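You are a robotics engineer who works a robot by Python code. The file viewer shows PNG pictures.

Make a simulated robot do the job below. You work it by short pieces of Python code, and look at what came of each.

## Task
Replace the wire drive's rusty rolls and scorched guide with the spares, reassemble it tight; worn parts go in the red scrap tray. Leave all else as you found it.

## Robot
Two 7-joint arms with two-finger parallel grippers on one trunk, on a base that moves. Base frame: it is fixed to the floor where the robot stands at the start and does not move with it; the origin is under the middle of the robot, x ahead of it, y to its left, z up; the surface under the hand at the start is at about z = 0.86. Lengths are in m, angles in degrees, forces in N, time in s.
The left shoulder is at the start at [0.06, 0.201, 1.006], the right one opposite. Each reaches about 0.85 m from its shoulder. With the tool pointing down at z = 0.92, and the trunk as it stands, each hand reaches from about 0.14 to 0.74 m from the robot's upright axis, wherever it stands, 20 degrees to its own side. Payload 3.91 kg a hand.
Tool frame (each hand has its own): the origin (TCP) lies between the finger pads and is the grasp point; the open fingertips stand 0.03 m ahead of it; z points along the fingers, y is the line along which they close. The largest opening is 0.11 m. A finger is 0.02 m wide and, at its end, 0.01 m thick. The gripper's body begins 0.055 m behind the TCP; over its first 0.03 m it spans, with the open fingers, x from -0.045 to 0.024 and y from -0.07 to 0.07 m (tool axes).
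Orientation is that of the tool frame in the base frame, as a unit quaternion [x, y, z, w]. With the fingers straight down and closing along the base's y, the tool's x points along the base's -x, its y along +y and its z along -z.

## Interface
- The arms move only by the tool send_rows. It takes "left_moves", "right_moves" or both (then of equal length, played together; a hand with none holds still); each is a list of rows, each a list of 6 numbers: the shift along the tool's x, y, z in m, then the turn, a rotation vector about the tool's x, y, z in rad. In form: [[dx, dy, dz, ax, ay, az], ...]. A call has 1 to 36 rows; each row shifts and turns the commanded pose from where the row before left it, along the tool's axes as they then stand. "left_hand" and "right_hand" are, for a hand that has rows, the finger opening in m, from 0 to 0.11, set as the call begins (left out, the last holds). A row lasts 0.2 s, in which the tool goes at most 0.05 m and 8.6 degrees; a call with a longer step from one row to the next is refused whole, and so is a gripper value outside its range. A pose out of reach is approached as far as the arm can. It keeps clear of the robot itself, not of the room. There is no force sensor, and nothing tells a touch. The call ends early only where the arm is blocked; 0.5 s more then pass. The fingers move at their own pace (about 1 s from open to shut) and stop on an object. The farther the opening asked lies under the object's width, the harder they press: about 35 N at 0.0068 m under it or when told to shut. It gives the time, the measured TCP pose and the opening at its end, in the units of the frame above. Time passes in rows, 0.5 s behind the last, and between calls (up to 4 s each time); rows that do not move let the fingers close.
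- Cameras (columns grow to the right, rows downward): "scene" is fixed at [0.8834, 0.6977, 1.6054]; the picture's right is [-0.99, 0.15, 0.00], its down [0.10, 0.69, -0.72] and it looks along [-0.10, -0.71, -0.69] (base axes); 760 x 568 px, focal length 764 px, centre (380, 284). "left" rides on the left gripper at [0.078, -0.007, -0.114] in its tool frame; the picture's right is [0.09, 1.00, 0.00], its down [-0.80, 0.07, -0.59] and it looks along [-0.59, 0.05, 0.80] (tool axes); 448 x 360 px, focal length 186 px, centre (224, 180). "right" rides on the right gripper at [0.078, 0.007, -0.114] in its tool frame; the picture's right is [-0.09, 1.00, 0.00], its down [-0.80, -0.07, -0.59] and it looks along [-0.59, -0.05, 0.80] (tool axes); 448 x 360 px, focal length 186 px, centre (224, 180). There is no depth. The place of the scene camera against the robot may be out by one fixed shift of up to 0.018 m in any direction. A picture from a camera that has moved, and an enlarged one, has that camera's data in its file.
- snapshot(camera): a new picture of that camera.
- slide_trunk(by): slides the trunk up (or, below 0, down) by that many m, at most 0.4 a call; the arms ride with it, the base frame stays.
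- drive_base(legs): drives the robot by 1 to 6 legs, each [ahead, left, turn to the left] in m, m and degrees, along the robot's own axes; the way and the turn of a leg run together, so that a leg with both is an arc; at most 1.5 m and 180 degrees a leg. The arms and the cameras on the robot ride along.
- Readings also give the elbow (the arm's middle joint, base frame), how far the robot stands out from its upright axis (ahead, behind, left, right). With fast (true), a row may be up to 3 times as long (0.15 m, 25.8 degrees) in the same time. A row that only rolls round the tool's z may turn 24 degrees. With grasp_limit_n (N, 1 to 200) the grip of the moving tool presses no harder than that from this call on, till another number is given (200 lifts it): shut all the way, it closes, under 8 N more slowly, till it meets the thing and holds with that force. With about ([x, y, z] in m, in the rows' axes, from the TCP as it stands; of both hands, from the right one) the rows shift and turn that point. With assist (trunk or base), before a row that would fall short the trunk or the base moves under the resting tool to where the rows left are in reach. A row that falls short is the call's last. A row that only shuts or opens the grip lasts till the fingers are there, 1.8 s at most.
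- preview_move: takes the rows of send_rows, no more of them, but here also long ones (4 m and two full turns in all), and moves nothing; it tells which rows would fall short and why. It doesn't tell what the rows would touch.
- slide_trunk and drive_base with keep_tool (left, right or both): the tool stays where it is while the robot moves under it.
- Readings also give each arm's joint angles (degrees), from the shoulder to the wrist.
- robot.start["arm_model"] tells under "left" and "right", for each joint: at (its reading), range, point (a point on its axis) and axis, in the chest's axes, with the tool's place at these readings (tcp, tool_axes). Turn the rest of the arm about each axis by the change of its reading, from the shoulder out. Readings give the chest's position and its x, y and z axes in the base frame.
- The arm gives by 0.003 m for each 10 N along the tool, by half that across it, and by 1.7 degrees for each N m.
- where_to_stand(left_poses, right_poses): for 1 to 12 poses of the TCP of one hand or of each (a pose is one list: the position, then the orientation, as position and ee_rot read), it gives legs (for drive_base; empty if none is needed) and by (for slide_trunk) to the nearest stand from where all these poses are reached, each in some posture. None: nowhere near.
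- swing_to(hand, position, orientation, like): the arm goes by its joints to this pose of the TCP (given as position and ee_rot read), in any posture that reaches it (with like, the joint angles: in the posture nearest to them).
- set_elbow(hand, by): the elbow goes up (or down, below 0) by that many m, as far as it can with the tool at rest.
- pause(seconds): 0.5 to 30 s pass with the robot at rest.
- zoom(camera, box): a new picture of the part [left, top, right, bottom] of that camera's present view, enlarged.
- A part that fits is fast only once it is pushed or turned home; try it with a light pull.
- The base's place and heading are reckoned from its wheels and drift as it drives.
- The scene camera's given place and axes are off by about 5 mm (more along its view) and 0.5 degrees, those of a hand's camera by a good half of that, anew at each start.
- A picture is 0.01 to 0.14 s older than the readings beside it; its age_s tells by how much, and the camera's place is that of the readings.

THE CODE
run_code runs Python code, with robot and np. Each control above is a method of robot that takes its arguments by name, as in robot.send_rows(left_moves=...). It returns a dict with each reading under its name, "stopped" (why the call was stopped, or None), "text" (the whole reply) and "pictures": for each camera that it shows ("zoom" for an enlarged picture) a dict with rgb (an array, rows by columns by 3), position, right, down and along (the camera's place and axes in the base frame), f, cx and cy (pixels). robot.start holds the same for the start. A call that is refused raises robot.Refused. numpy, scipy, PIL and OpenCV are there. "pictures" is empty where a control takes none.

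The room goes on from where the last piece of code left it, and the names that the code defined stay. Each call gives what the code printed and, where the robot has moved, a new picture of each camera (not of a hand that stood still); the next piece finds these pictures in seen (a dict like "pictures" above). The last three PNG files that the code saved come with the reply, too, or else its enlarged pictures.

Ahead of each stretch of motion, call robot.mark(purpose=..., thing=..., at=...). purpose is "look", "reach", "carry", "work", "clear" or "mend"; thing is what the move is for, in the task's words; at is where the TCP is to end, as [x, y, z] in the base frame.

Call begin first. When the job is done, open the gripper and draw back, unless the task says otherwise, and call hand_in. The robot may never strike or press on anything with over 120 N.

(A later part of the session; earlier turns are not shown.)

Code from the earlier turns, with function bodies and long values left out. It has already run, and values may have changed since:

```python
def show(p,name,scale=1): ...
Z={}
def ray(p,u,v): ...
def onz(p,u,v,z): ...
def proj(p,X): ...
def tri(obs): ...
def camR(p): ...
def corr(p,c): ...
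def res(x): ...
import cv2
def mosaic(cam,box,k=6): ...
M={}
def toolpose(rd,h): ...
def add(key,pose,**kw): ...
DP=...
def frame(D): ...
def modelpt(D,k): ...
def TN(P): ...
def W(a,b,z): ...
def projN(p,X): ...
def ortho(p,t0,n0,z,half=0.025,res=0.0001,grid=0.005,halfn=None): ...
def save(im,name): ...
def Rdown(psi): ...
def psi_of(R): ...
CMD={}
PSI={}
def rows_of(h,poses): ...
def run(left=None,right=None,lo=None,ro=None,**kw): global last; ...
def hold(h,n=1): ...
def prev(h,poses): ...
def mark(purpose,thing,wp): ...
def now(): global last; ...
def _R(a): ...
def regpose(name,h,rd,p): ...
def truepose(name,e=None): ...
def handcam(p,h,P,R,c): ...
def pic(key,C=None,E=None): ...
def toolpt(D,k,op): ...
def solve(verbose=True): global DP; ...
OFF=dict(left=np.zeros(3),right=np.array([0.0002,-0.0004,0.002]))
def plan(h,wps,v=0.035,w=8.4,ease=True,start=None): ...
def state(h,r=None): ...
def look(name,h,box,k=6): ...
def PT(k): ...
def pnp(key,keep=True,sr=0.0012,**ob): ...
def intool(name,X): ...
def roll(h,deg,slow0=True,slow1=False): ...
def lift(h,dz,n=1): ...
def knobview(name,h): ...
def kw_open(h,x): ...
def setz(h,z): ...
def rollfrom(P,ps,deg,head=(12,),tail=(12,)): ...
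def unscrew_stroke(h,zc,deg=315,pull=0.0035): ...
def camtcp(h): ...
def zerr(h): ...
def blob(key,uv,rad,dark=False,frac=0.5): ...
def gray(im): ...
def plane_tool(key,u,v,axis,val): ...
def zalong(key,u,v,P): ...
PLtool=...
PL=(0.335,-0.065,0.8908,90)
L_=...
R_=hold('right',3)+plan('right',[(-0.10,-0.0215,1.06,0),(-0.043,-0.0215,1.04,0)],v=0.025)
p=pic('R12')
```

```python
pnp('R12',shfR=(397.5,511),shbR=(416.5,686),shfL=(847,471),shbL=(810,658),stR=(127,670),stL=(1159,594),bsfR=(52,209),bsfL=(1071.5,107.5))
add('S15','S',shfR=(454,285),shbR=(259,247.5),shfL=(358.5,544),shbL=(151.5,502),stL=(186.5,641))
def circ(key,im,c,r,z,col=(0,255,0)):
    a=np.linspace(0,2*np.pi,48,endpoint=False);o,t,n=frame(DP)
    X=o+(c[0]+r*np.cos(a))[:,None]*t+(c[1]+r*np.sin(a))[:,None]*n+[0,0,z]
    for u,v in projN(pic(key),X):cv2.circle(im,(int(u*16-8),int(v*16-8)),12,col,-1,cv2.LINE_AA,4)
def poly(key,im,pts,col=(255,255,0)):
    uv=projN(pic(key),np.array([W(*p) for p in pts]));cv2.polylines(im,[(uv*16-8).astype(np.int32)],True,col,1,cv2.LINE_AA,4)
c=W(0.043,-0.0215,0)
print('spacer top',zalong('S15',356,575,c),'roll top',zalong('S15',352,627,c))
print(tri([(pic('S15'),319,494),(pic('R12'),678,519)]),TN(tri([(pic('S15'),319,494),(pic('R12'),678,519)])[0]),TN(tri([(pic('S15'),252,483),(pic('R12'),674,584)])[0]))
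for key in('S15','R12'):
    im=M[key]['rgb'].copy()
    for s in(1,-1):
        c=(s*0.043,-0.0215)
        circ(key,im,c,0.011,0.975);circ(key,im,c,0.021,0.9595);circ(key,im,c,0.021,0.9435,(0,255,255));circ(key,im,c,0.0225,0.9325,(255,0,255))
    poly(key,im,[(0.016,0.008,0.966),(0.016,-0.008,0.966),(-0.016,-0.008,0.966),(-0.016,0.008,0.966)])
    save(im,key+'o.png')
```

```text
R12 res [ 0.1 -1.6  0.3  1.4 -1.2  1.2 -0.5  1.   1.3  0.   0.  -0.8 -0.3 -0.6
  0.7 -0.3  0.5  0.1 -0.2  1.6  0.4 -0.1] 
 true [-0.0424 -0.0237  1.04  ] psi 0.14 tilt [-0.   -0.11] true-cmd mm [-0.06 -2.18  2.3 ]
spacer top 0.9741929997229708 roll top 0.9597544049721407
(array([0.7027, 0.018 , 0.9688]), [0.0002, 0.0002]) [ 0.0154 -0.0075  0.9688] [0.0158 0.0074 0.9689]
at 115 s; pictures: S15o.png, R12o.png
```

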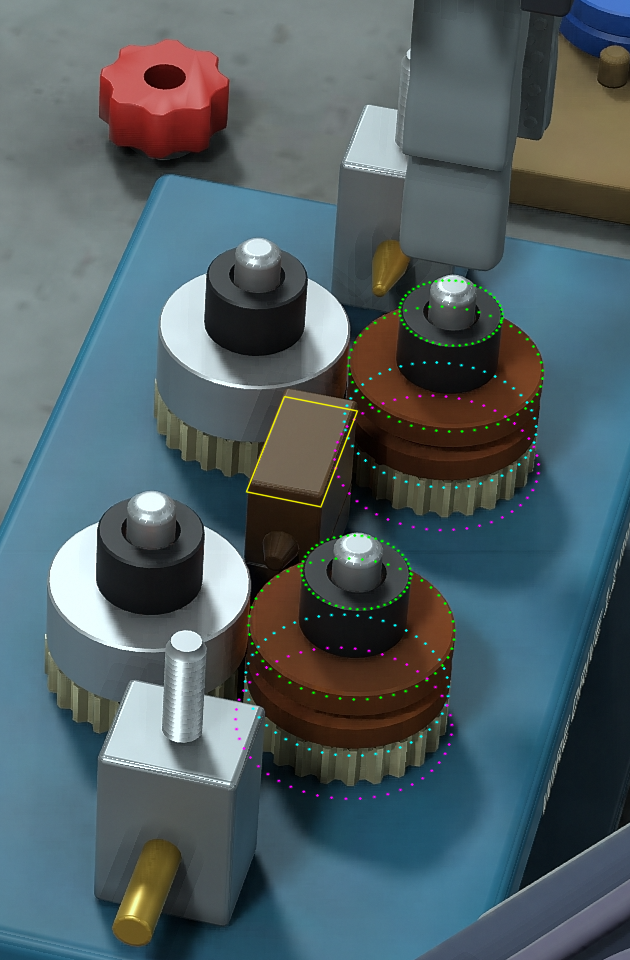

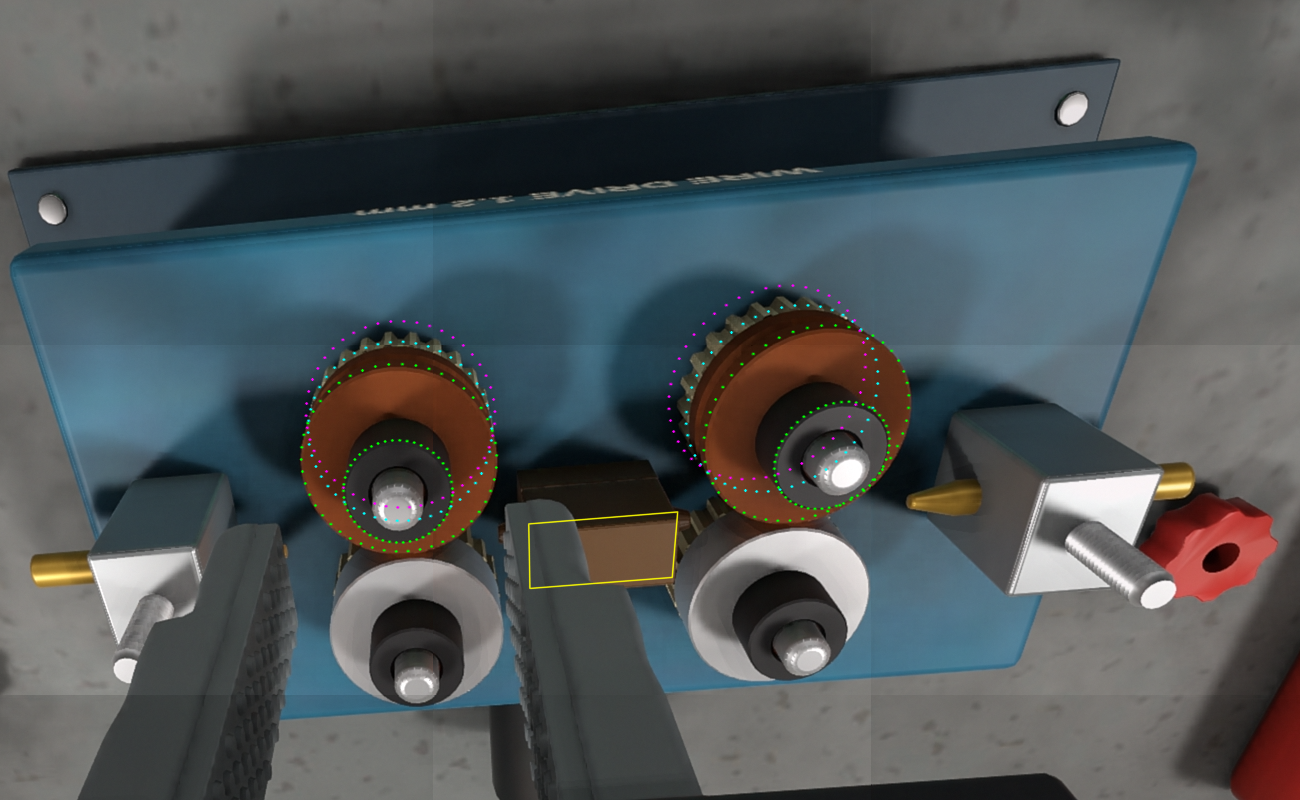

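```python
PLpark=(CMD['left'][0].copy(),PSI['left'])
mark('clear','plate',(0.22,-0.03,1.05))
run(left=hold('left'),lo=0.076)
OFF['right']=np.array([-0.0003,-0.0018,0.0023])
mark('reach','right spacer',(-0.043,-0.0215,0.9925))
L_=plan('left',[(PL[0],PL[1],0.93,90,0.02),(0.31,-0.055,0.99,62),(0.22,-0.03,1.05,0)])
R_=plan('right',[(-0.043,-0.0215,0.9925,0)],v=0.012)
run(left=L_,right=R_)
run(right=hold('right'),ro=0.0)
look('R13','right',[150,70,370,210],k=5);look('S17','scene',[405,170,500,260],k=6)
p=pic('R13')
for k in ['shfR','shbR','shfL','shbL','stR','stL']:print(k,proj(p,PT(k)))
```

```text
left tnz [ 0.3362 -0.0674  0.8896] read-cmd mm [ 0.9 -3.6  0.8] psi 90.0 (+0.2) tilt [-0.16  0.04] open 0.0759 j [-19.8, 25.2, -43.7, 107.2, -2.1, 46.8, 71.0] t 116.9 [270.0, -150.0]
left tnz [ 0.2198 -0.0316  1.0509] read-cmd mm [-0.5 -2.8  2.9] psi 0.0 (-0.3) tilt [-0.14 -0.09] open 0.0759 j [-29.5, 16.9, -24.2, 89.9, -13.5, 77.3, 8.8] t 120.3 [190.0, -220.0]
right tnz [-0.0436 -0.0219  0.992 ] read-cmd mm [-0.9 -2.2  1.8] psi 0.0 (+0.0) tilt [-0.03 -0.11] open 0.0358 j [-19.4, 32.5, 12.8, 88.7, -25.3, 72.0, 41.9] t 120.3 [200.0, -240.0]
right tnz [-0.0438 -0.0218  0.9915] read-cmd mm [-1.1 -2.1  1.3] psi 0.0 (-0.1) tilt [-0.05 -0.22] open 0.0207 j [-19.4, 32.6, 12.8, 88.7, -25.3, 72.1, 41.8] t 121.1 [200.0, -240.0]
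shfR [347.9491 481.238 ]
shbR [372.4156 684.8432]
shfL [929.1422 436.8095]
shbL [863.6925 652.7232]
stR [  2.9896 686.7984]
stL [1343.5491  597.5172]
at 121 s; pictures: scene, right, left, R13.png, S17.png
```

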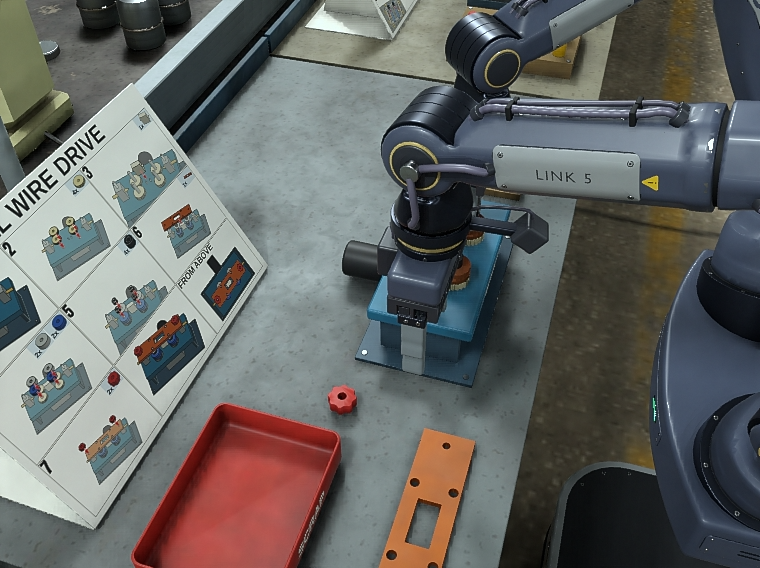

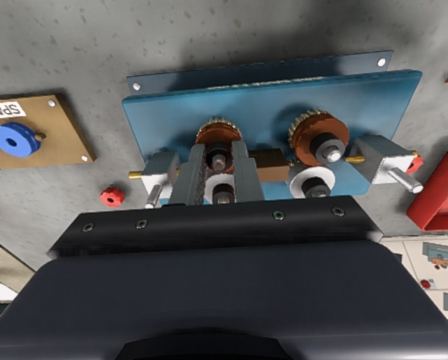

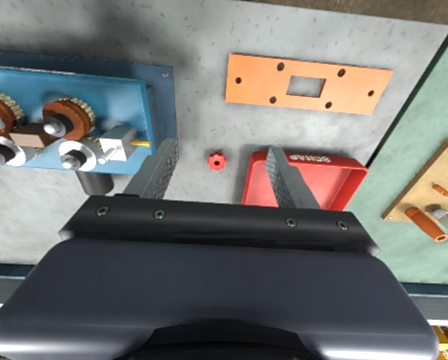

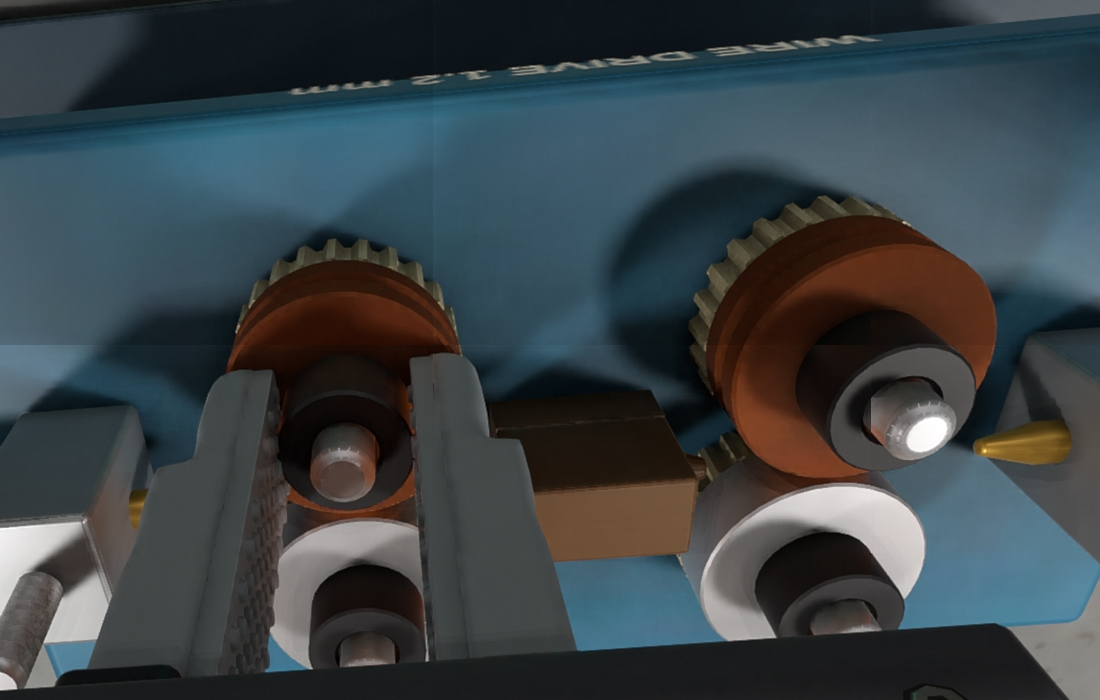

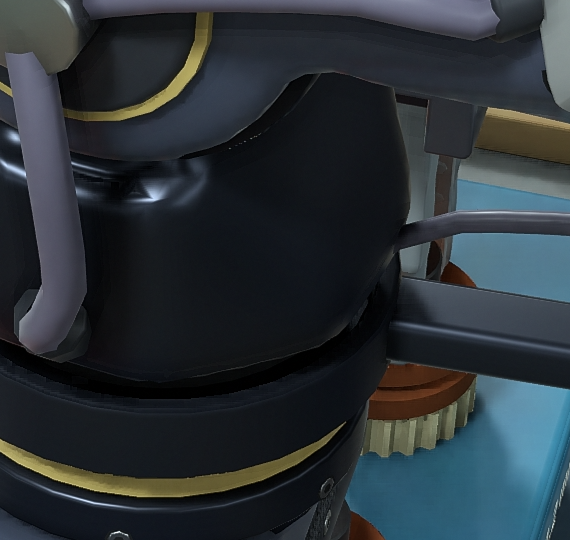

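```python
pnp('R13',keep=False,shfR=(343,480),shfL=(925,432),stR=(3,687,6))
SR=(-0.30,0.085,0.892,0)
R_=plan('right',[(-0.043,-0.0215,1.02,0,0.01),(-0.045,-0.0215,1.047,0,0.02),(-0.19,0.04,1.05,0),(-0.275,0.076,1.0,0),(SR[0],SR[1],0.95,0),(SR[0],SR[1],0.91,0,0.02),SR+(0.006,)],ease=False)
OFF['left']=np.array([-0.0003,-0.0018,0.0022])
L_=hold('left',6)+plan('left',[(0.10,-0.0215,1.055,0),(0.043,-0.0215,1.035,0)],v=0.025)
mark('carry','right spacer',SR)
run(left=L_,right=R_,lo=0.036)
look('L9','left',[70,50,330,210],k=5);look('R14','right',[60,0,330,210],k=4)
p=pic('L9')
for k in ['shfR','shbR','shfL','shbL','stR','stL','bsfR','bsfL']:print(k,proj(p,PT(k)))
```

```text
R13 res [ 0.3 -1.1  0.   1.3 -0.8 -0.4  0.3 -0.2 -0.7  0.9  0.5  0.2] 
 true [-0.0427 -0.021   0.9916] psi -0.03 tilt [-0.07 -0.16] true-cmd mm [-0.02 -1.31  1.36]
left tnz [ 0.0433 -0.0214  1.0343] read-cmd mm [ 0.  -1.7  1.5] psi 0.0 (-0.1) tilt [-0.05 -0.22] open 0.036 j [-43.3, 31.7, -19.3, 83.3, -8.1, 75.6, 28.0] t 126.1 [220.0, -190.0]
right tnz [-0.3006  0.0855  0.8902] read-cmd mm [-0.9 -1.3  0.5] psi 0.0 (-0.1) tilt [-0.05 -0.22] open 0.0207 j [11.0, 41.2, 6.0, 74.5, -26.7, 64.6, 5.4] t 126.1 [210.0, -190.0]
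shfR [306.6008 421.5557]
shbR [348.5716 611.1668]
shfL [764.0387 458.2277]
shbL [748.0667 639.3593]
stR [-13.5281 545.256 ]
stL [1038.1071  621.6173]
bsfR [84.0319 49.5585]
bsfL [1122.0355  151.4635]
at 126 s; pictures: scene, right, left, L9.png, R14.png
```

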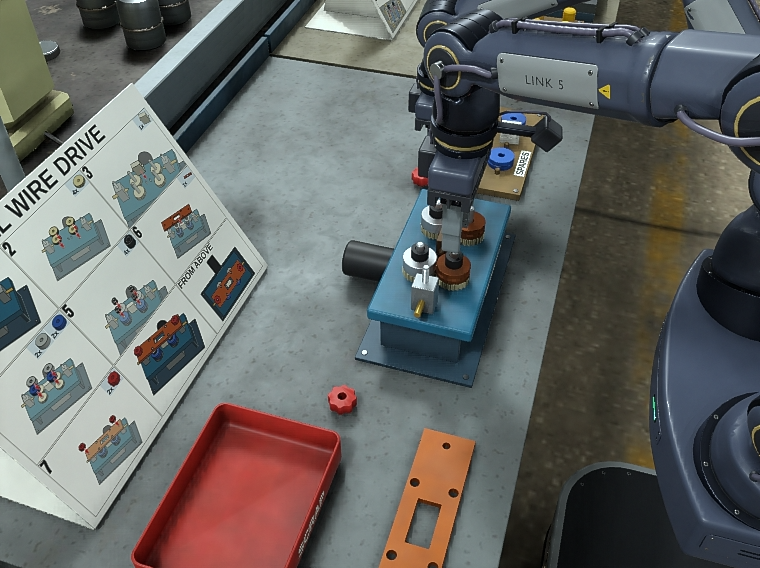

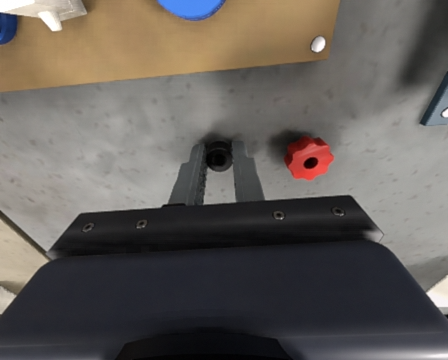

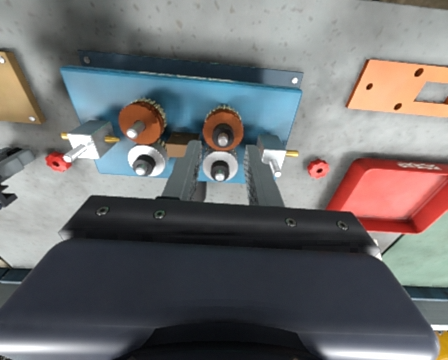

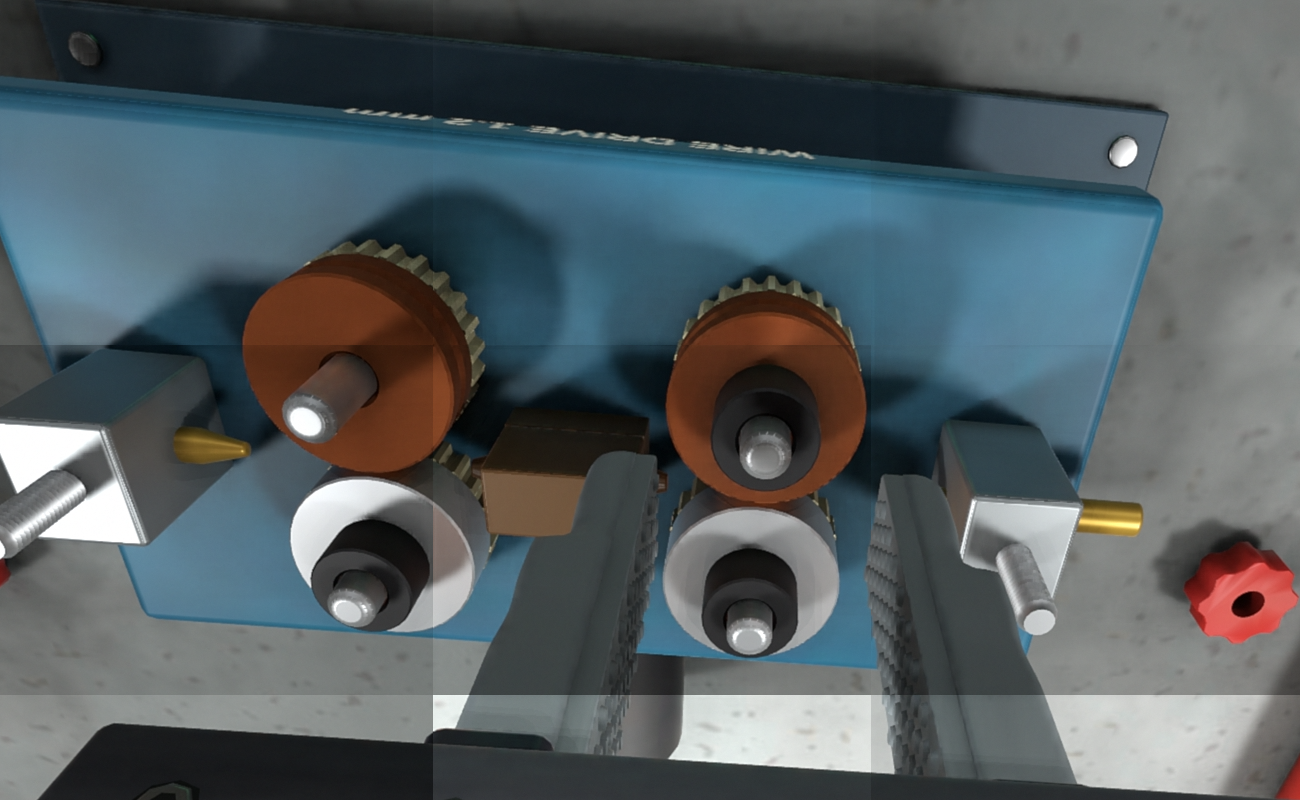

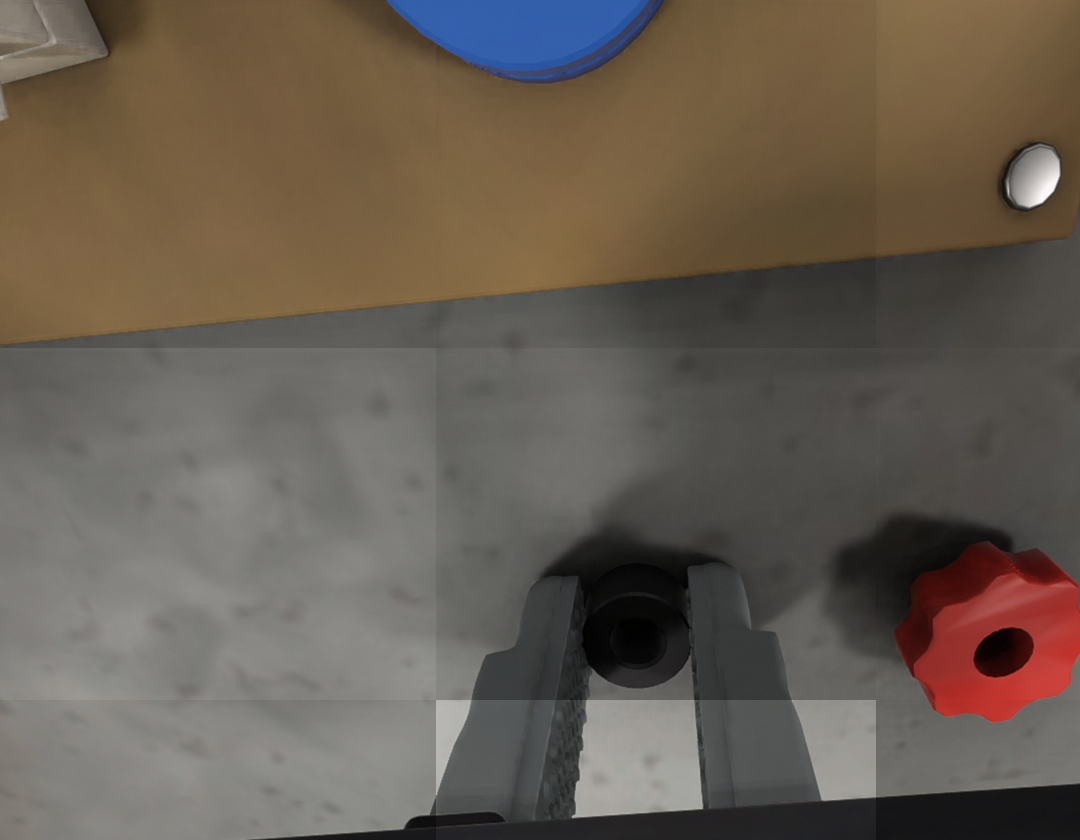

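```python
d=pnp('L9',shfR=(307,421),shbR=(348.5,610),shfL=(765.5,458),shbL=(749,637.5),stL=(1040,621),bsfR=(84,49),bsfL=(1123,152))
OFF['left']=np.array([d[0],d[1],0.002])
SRpark=(CMD['right'][0].copy(),PSI['right'])
mark('clear','right spacer',(SR[0],SR[1],0.95))
run(right=hold('right'),ro=0.032)
G=(-0.369,-0.0214,0.921,6)
OFF['right']=np.array([-0.0005,-0.001,0.0018])
mark('reach','left spacer',(0.043,-0.0215,0.9925))
R_=plan('right',[(SR[0],SR[1],0.93,0,0.02),(-0.33,0.04,0.965,3),(G[0],G[1],0.96,G[3])],v=0.03)
L_=plan('left',[(0.043,-0.0215,0.9925,0)],v=0.012)
run(left=L_,right=R_)
run(left=hold('left'),lo=0.0)
look('R15','right',[110,50,420,200],k=4);look('L10','left',[90,70,300,200],k=5)
p=pic('R15')
for k in ['ssfR','ssbR','ssfL','ssbL','blueN','blueF','g1','g2','g3','g4']:print(k,proj(p,PT(k)))
```

```text
L9 res [ 0.2 -0.3  0.5  0.5 -0.3 -0.4 -0.   1.2 -0.5  0.1  0.3 -0.3 -0.1 -0.8
  0.3  0.2  0.3  0.1 -0.3 -0.1] 
 true [ 0.0432 -0.0209  1.0347] psi -0.14 tilt [ 0.04 -0.22] true-cmd mm [-0.14 -1.16  1.88]
right tnz [-0.3     0.0856  0.8901] read-cmd mm [-0.3 -1.2  0.4] psi 0.0 (-0.1) tilt [-0.05 -0.22] open 0.032 j [11.0, 41.3, 6.0, 74.5, -26.6, 64.7, 5.5] t 127.1 [210.0, -190.0]
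left tnz [ 0.0435 -0.0213  0.9921] read-cmd mm [ 0.4 -0.9  1.6] psi 0.0 (-0.1) tilt [-0.05 -0.22] open 0.036 j [-41.9, 33.8, -19.2, 88.2, -8.1, 68.4, 28.0] t 129.2 [220.0, -200.0]
right tnz [-0.3691 -0.0217  0.9593] read-cmd mm [-0.6 -1.3  1.1] psi 6.0 (+0.1) tilt [0.28 0.16] open 0.032 j [19.8, 19.5, 6.2, 91.5, -23.4, 65.7, -10.7] t 129.2 [250.0, -170.0]
left tnz [ 0.0432 -0.0216  0.9924] read-cmd mm [ 0.1 -1.3  1.9] psi 0.0 (-0.1) tilt [0.14 0.09] open 0.0211 j [-42.2, 33.6, -19.3, 88.5, -8.4, 68.1, 28.4] t 129.9 [220.0, -200.0]
ssfR [ 47.0576 162.5272]
ssbR [122.835  430.1083]
ssfL [960.9412 178.4324]
ssbL [859.2464 438.1524]
blueN [685.0716 342.0615]
blueF [252.6508 338.6484]
g1 [389.0038 299.3315]
g2 [458.713  294.4914]
g3 [468.7622 419.3961]
g4 [406.8702 422.0126]
at 130 s; pictures: scene, right, left, R15.png, L10.png
```

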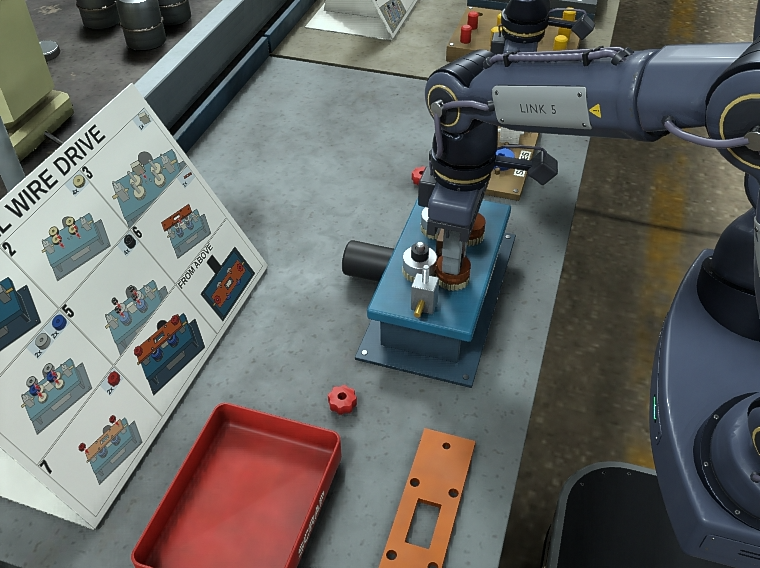

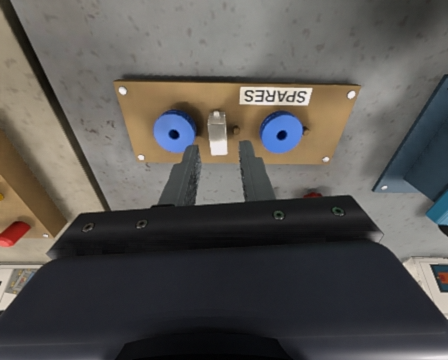

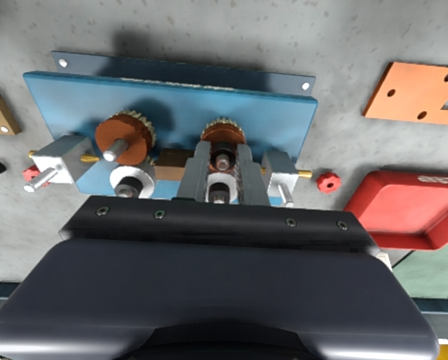

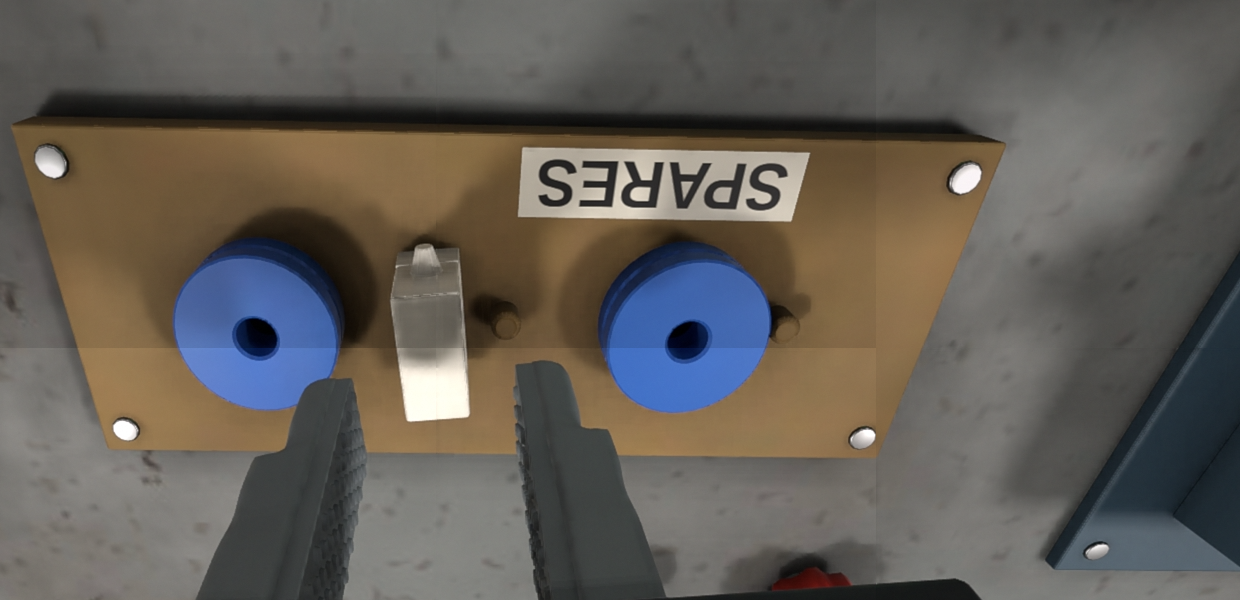

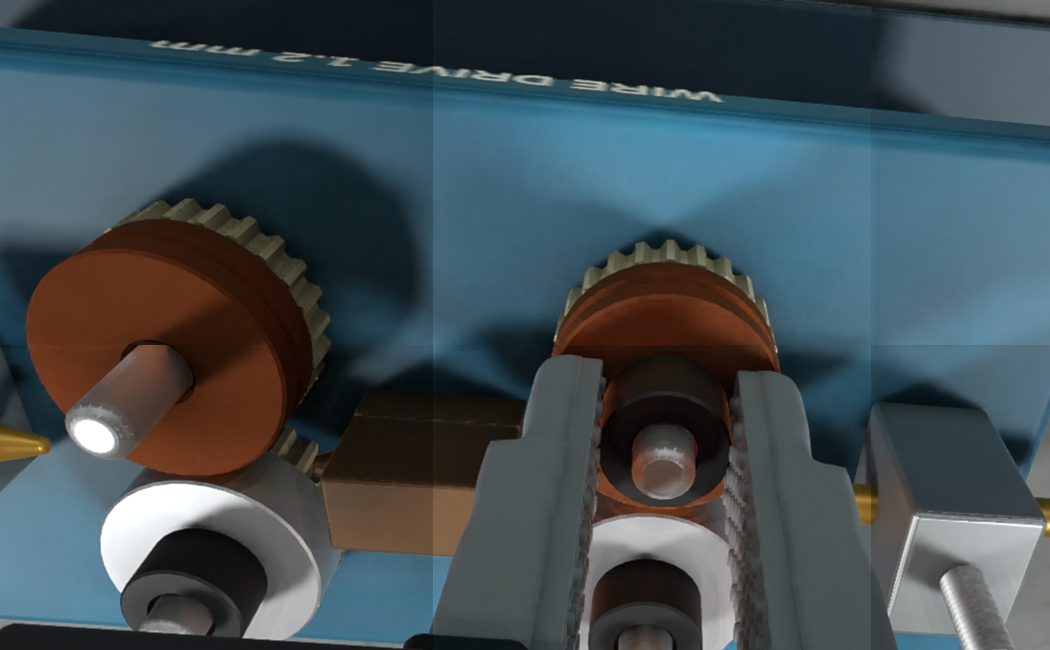

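```python
pnp('R15',ssfR=(50.5,161),ssbR=(125.5,429),ssfL=(965,178),ssbL=(862,437.5),blueN=(688,341),blueF=(255.5,338),bsbR=(1097,550.5),g4=(407,422,2),g3=(469,417,2),g1=(391,297,2),g2=(461,293,2))
for uv in[(1045,478),(1163,468),(1008,595)]:print('post',TN(onz(pic('R12'),*uv,0.976)))
for uv in[(237,785),(97,762),(263,707),(129,682)]:print('post',TN(onz(pic('S15'),*uv,0.976)))
for uv in[(103,310),(103,197),(85,190),(87,10),(150,315)]:print('finger',intool('L6',onz(pic('S12'),*uv,1.0))[0:0],end='');o,dv=ray(pic('S12'),*uv);P,R=truepose('L6');o=R.inv().apply(o-P);dv=R.inv().apply(dv);print(o+dv*(-0.01-o[0])/dv[0])
save(np.hstack([ortho(pic('R15'),-0.369,-0.0214,0.906,0.025),ortho(pic('R15'),-0.3034,-0.0197,0.888,0.025),ortho(pic('R15'),-0.4153,-0.019,0.888,0.025)]),'o.png')
```

```text
R15 res [-0.6  0.2 -0.4  0.1 -0.8 -0.6 -0.3 -0.1 -0.2  0.  -0.3 -0.4  0.1  0.5
  1.2 -0.5  1.2  0.7  0.4  0.5  0.3  0.1 -0.6  0.1  0.  -0.1 -0.8  0.1] 
 true [-0.3678 -0.0204  0.9598] psi 6.09 tilt [0.18 0.08] true-cmd mm [ 0.66 -0.04  1.55]
post [ 0.0858 -0.0138  0.976 ]
post [ 0.1085 -0.0139  0.976 ]
post [0.0861 0.013  0.976 ]
post [ 0.1097 -0.0142  0.976 ]
post [0.1117 0.0133 0.976 ]
post [ 0.0874 -0.0135  0.976 ]
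post [0.0884 0.0134 0.976 ]
finger [][-0.01   -0.0481  0.0298]
finger [][-0.01   -0.0485  0.0011]
finger [][-0.01   -0.0523  0.0002]
finger [][-0.01   -0.0525 -0.043 ]
finger [][-0.01   -0.0381  0.0288]
at 130 s; pictures: o.png
```

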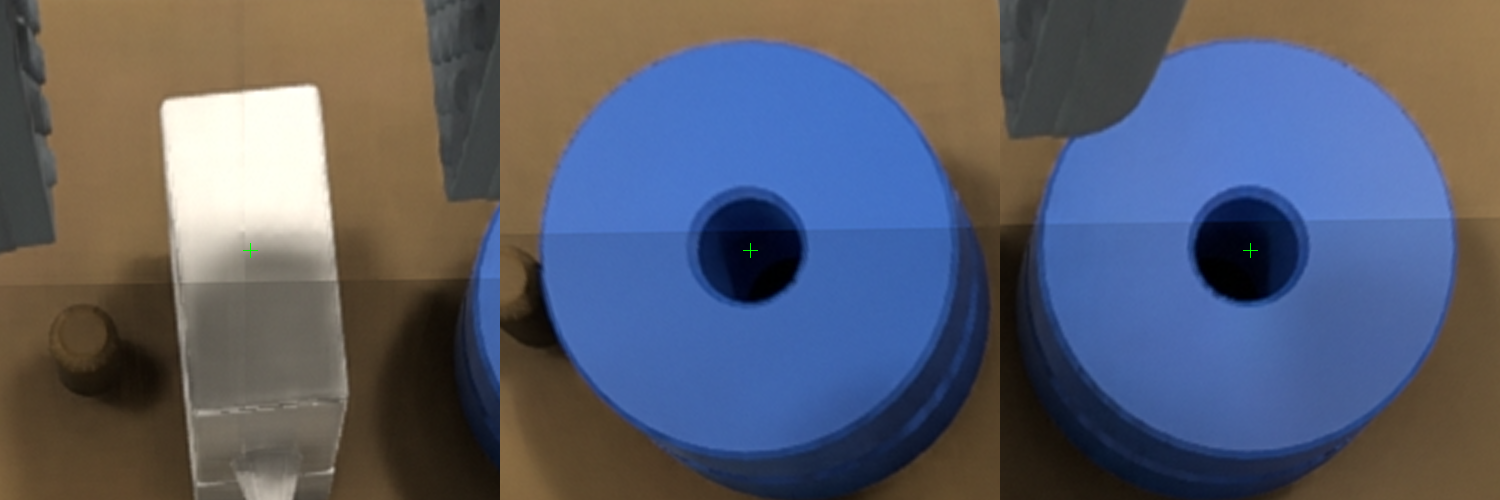

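```python
SL=(0.22,0.005,0.8925,0)
OFF['right']=np.array([0.0005,-0.0002,0.0015]);OFF['left']=np.array([-0.0001,-0.0012,0.0018])
G=(-0.3693,-0.0211,0.921,5.3)
L_=plan('left',[(0.043,-0.0215,1.02,0,0.01),(0.045,-0.0215,1.047,0,0.02),(0.165,-0.008,1.05,0),(0.21,0.002,1.01,0),(SL[0],SL[1],0.95,0),(SL[0],SL[1],0.91,0,0.02),SL+(0.006,)],ease=False)
R_=plan('right',[G],v=0.01)
mark('carry','left spacer',SL)
run(left=L_,right=R_)
SLpark=(CMD['left'][0].copy(),PSI['left'])
run(left=hold('left'),right=hold('right'),lo=0.036,ro=0.0)
look('R16','right',[130,60,340,200],k=5);
```

```text
left tnz [0.2195 0.0055 0.8943] read-cmd mm [-0.6 -0.7  3.6] psi 0.0 (-0.1) tilt [0.14 0.09] open 0.0211 j [-20.3, 33.8, -24.7, 96.9, -8.6, 51.6, 4.2] t 133.9 [200.0, -220.0]
right tnz [-0.3702 -0.0221  0.9183] read-cmd mm [-0.4 -1.2 -1.2] psi 5.3 (+0.2) tilt [0.28 0.16] open 0.032 j [20.9, 22.7, 4.9, 94.1, -24.3, 59.6, -9.8] t 133.9 [250.0, -180.0]
left tnz [0.2182 0.006  0.8949] read-cmd mm [-1.9 -0.2  4.2] psi 0.0 (-0.1) tilt [ 0.22 -0.05] open 0.036 j [-20.4, 33.8, -24.7, 96.8, -8.6, 51.7, 4.3] t 134.6 [200.0, -220.0]
right tnz [-0.3719 -0.0229  0.9202] read-cmd mm [-2.1 -2.   0.7] psi 5.3 (-0.2) tilt [ 0.33 -0.09] open 0.015 j [20.9, 22.7, 4.8, 94.0, -24.2, 59.7, -9.5] t 134.6 [250.0, -180.0]
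at 135 s; pictures: scene, right, left, R16.png
```

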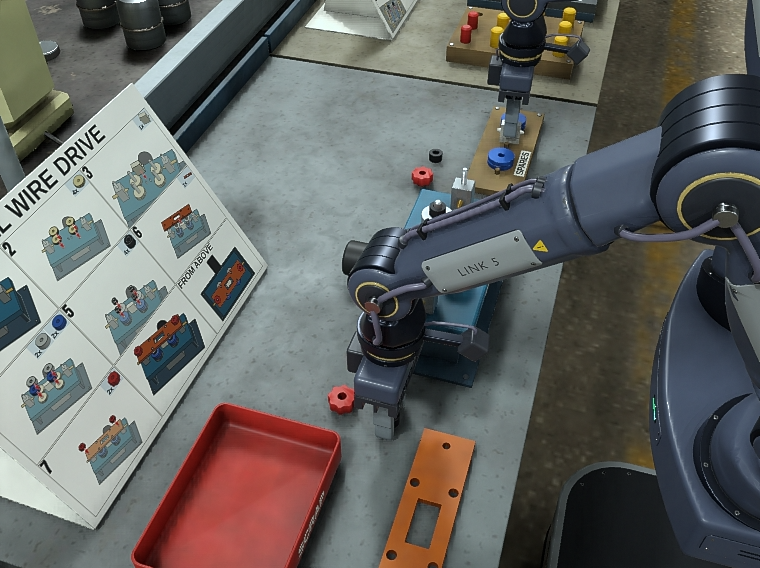

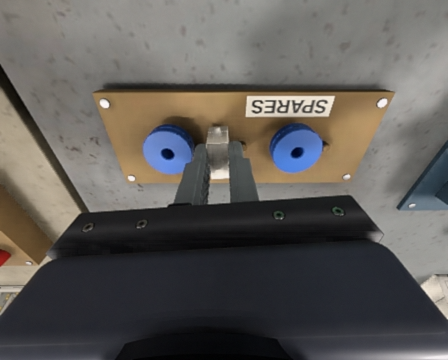

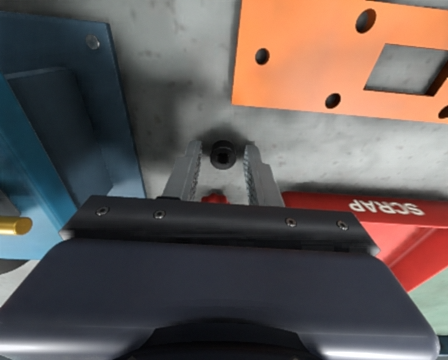

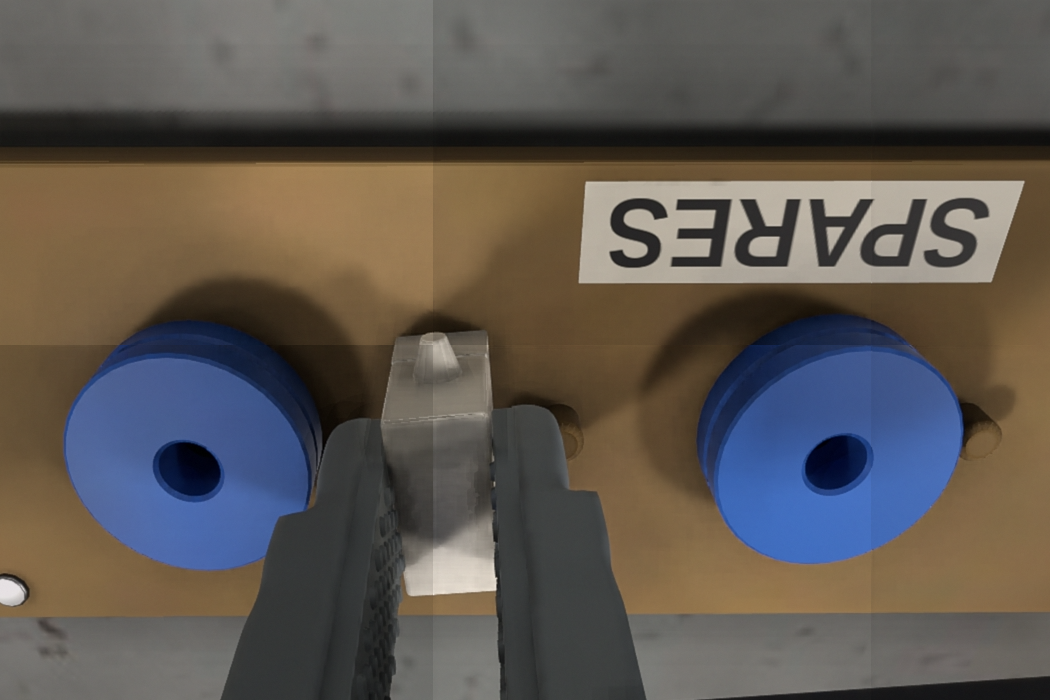

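```python
pnp('R16',keep=False,blueF=(188,471),blueN=(838,464.5),ssbR=(11,590,3))
zt=intool('R16',W(-0.369,-0.021,0.9061))[2];print(zt,[plane_tool('R16',*uv,2,zt) for uv in[(383,421),(492,412),(407,596),(495,591)]])
RL=(0.043,-0.0225,0.978,0)
mark('reach','left rusty roll',RL)
L_=plan('left',[(SL[0],SL[1],0.93,0,0.02),(0.205,0,1.01,0),(0.165,-0.01,1.048,0),(0.065,-0.0215,1.047,0),(RL[0],RL[1],1.025,0,0.02),RL+(0.012,)])
R_=plan('right',[(G[0],G[1],0.95,G[3],0.012),(-0.33,-0.015,1.02,35),(-0.25,0,1.065,90)])
run(left=L_[:2],right=R_[:2]);run(left=L_[2:],right=R_[2:],lo=0.052)
run(left=hold('left'),lo=0.0)
look('L11','left',[90,70,320,200],k=5);
```

```text
R16 res [ 0.8  0.2 -0.6  0.  -0.9  0.5 -0.2 -0.  -0.   1.6 -1.1 -0.4] 
 true [-0.371  -0.0208  0.9198] psi 5.09 tilt [0.38 0.02] true-cmd mm [-1.17  0.06  0.26]
0.013671879956011952 [array([ 0.0167, -0.0075,  0.0137]), array([0.0167, 0.0085, 0.0137]), array([-0.0149, -0.008 ,  0.0137]), array([-0.0153,  0.0066,  0.0137])]
left tnz [0.2186 0.0055 0.9307] read-cmd mm [-1.5 -0.7  2.5] psi 0.0 (-0.1) tilt [ 0.22 -0.05] open 0.036 j [-22.3, 30.4, -24.9, 94.4, -9.4, 57.9, 4.9] t 135.5 [200.0, -220.0]
right tnz [-0.3707 -0.0215  0.94  ] read-cmd mm [-0.9 -0.6  1.2] psi 5.3 (-0.2) tilt [0.25 0.05] open 0.0149 j [20.2, 21.1, 5.2, 92.7, -23.6, 62.8, -9.8] t 135.5 [250.0, -180.0]
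left tnz [ 0.041  -0.0243  0.9787] read-cmd mm [-2.1 -3.   2.5] psi 0.0 (-0.2) tilt [0.25 0.06] open 0.0517 j [-41.2, 34.3, -18.1, 90.0, -9.0, 66.1, 29.1] t 138.8 [230.0, -200.0]
right tnz [-0.2516 -0.0014  1.0649] read-cmd mm [-1.1 -1.6  1.4] psi 90.0 (-0.2) tilt [ 0.06 -0.1 ] open 0.0149 j [11.0, 19.7, 22.8, 81.5, -27.2, 85.0, -74.9] t 138.8 [260.0, -100.0]
left tnz [ 0.0416 -0.024   0.9782] read-cmd mm [-1.5 -2.7  2. ] psi 0.0 (-0.2) tilt [0.25 0.06] open 0.0416 j [-41.1, 34.3, -18.1, 90.0, -9.0, 66.0, 28.9] t 140.0 [230.0, -200.0]
at 140 s; pictures: scene, right, left, L11.png
```

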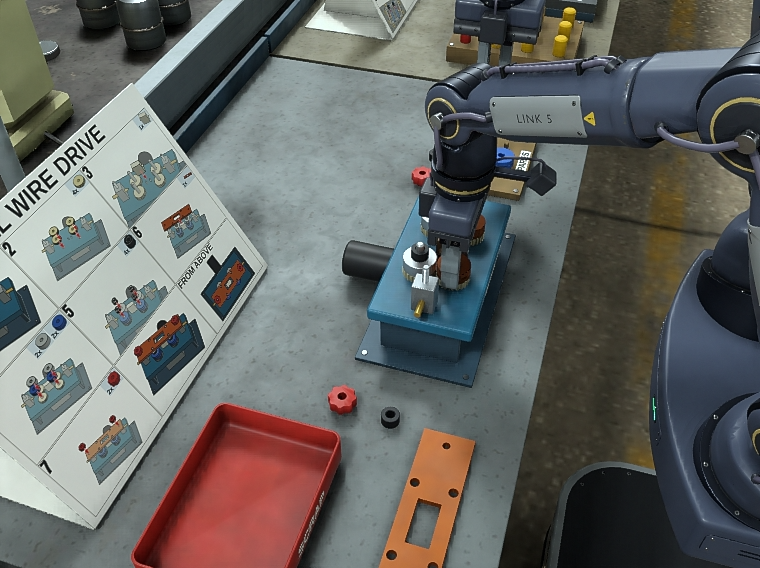

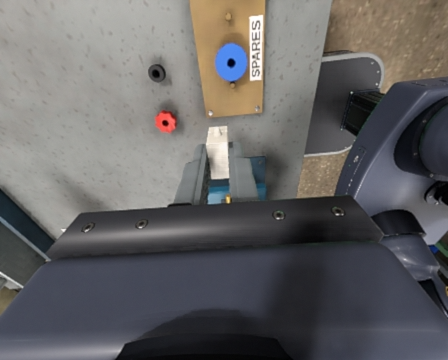

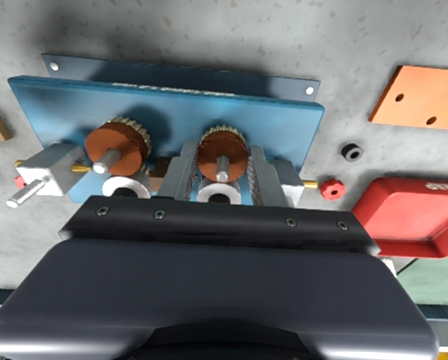

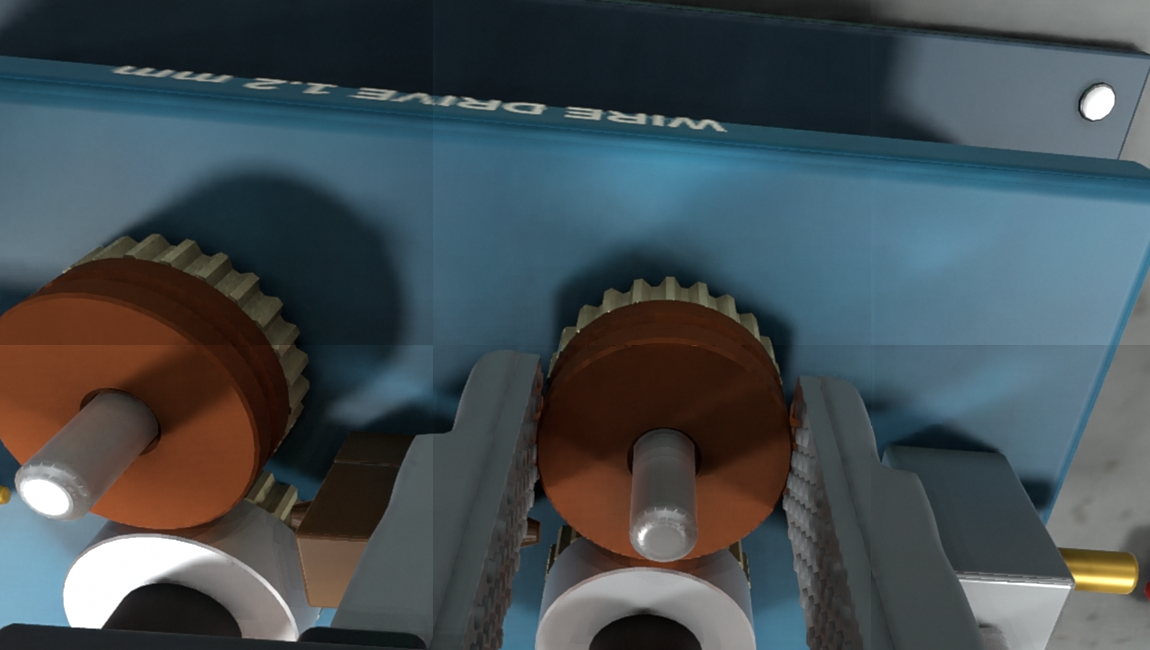

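```python
sq=pic(dict(Z['t'],cam='scene'))
for zz in(0.895,0.9,0.905):print(zz,[TN(onz(sq,*uv,zz))[:2] for uv in[(335,121),(650,203),(87,545)]])
print([TN(onz(sq,*uv,0.863))[:2] for uv in[(350,178),(625,252),(130,565)]], TN(onz(sq,654,272,0.86)))
T1=(0.335,0.135,0.897,0)
L_=plan('left',[(0.0435,-0.0215,0.99,0,0.006),(0.0435,-0.0215,1.025,0,0.01),(0.046,-0.021,1.05,0,0.025),(0.20,0.06,1.05,0),(0.31,0.12,1.0,0),(T1[0],T1[1],0.95,0),(T1[0],T1[1],0.912,0,0.02),T1+(0.008,)],ease=False)
prev('left',L_)
mark('carry','left rusty roll',T1)
run(left=L_)
look('S18','scene',[150,380,350,568],k=3);
```

```text
0.895 [array([0.2768, 0.1867]), array([0.2758, 0.0465]), array([0.4719, 0.1893])]
0.9 [array([0.2799, 0.1843]), array([0.2789, 0.0452]), array([0.4736, 0.1869])]
0.905 [array([0.283, 0.182]), array([0.2821, 0.0438]), array([0.4754, 0.1845])]
[array([0.2822, 0.1824]), array([0.2816, 0.057 ]), array([0.4628, 0.1852])] [0.2853 0.043  0.86  ]
every row is in reach
left tnz [0.3359 0.1346 0.8986] read-cmd mm [ 0.8 -1.6  3.4] psi 0.0 (-0.1) tilt [ 0.2  -0.16] open 0.0416 j [-0.3, 50.9, -20.7, 55.5, -4.0, 70.9, -11.8] t 145.5 [170.0, -200.0]
at 146 s; pictures: scene, left, S18.png
```

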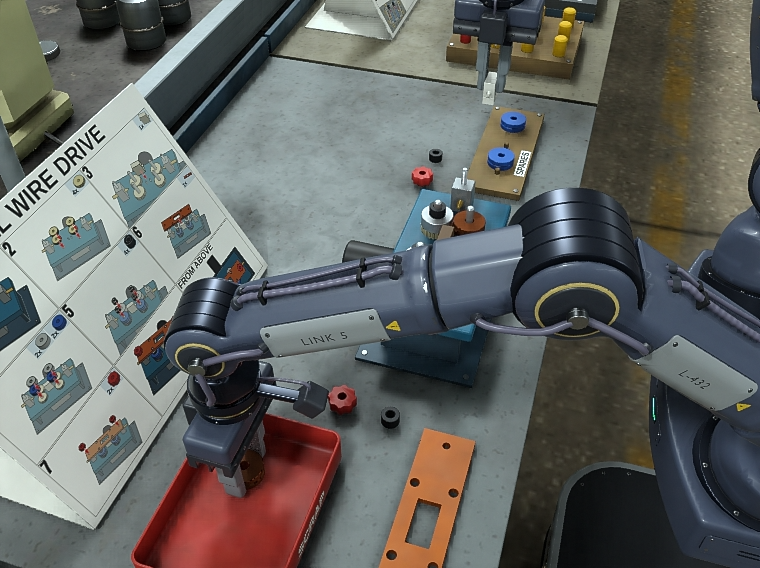

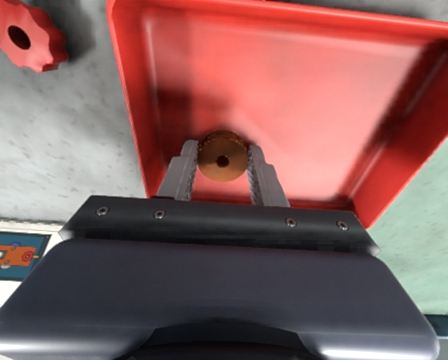

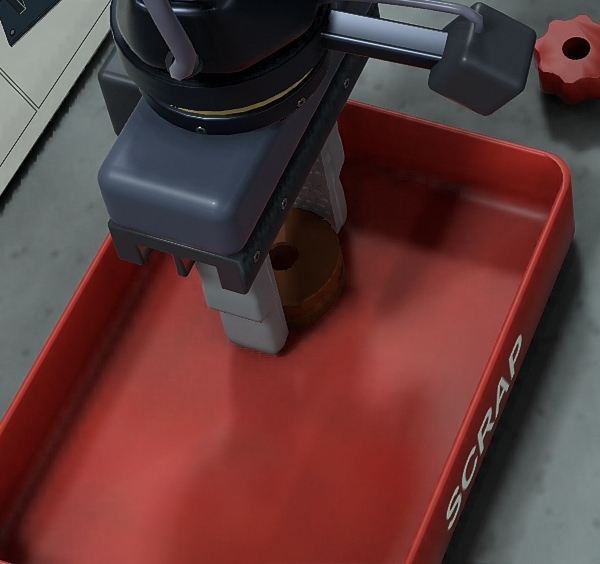

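```python
mark('clear','left rusty roll',(T1[0],T1[1],0.95))
run(left=hold('left'),lo=0.052)
RR=(-0.043,-0.0222,0.978,0)
OFF['left']=np.array([-0.001,-0.0018,0.002])
mark('reach','right rusty roll',RR)
run(left=plan('left',[(T1[0],T1[1],0.945,0,0.024),(0.30,0.115,1.0,0),(0.19,0.065,1.05,0),(-0.02,-0.016,1.05,0),(RR[0],RR[1],1.025,0,0.02),RR+(0.012,)]))
run(left=hold('left'),lo=0.0)
look('L12','left',[150,80,400,200],k=5);look('S19','scene',[395,170,500,320],k=5)
```

```text
left tnz [0.3356 0.1347 0.8991] read-cmd mm [ 0.5 -1.5  3.9] psi 0.0 (-0.1) tilt [ 0.2  -0.16] open 0.0525 j [-0.3, 51.0, -20.7, 55.4, -4.0, 71.1, -11.8] t 146.3 [170.0, -200.0]
left tnz [-0.0404 -0.0217  0.9784] read-cmd mm [ 1.6 -1.3  2.4] psi 0.0 (-0.1) tilt [ 0.31 -0.19] open 0.0525 j [-46.8, 43.0, -16.4, 80.5, -6.0, 69.2, 35.7] t 151.7 [230.0, -180.0]
left tnz [-0.0418 -0.0224  0.9783] read-cmd mm [ 0.2 -2.   2.3] psi 0.0 (-0.2) tilt [-0.3  -0.28] open 0.0413 j [-46.6, 42.9, -16.2, 80.5, -5.7, 69.0, 35.5] t 152.7 [230.0, -180.0]
at 153 s; pictures: scene, left, L12.png, S19.png
```

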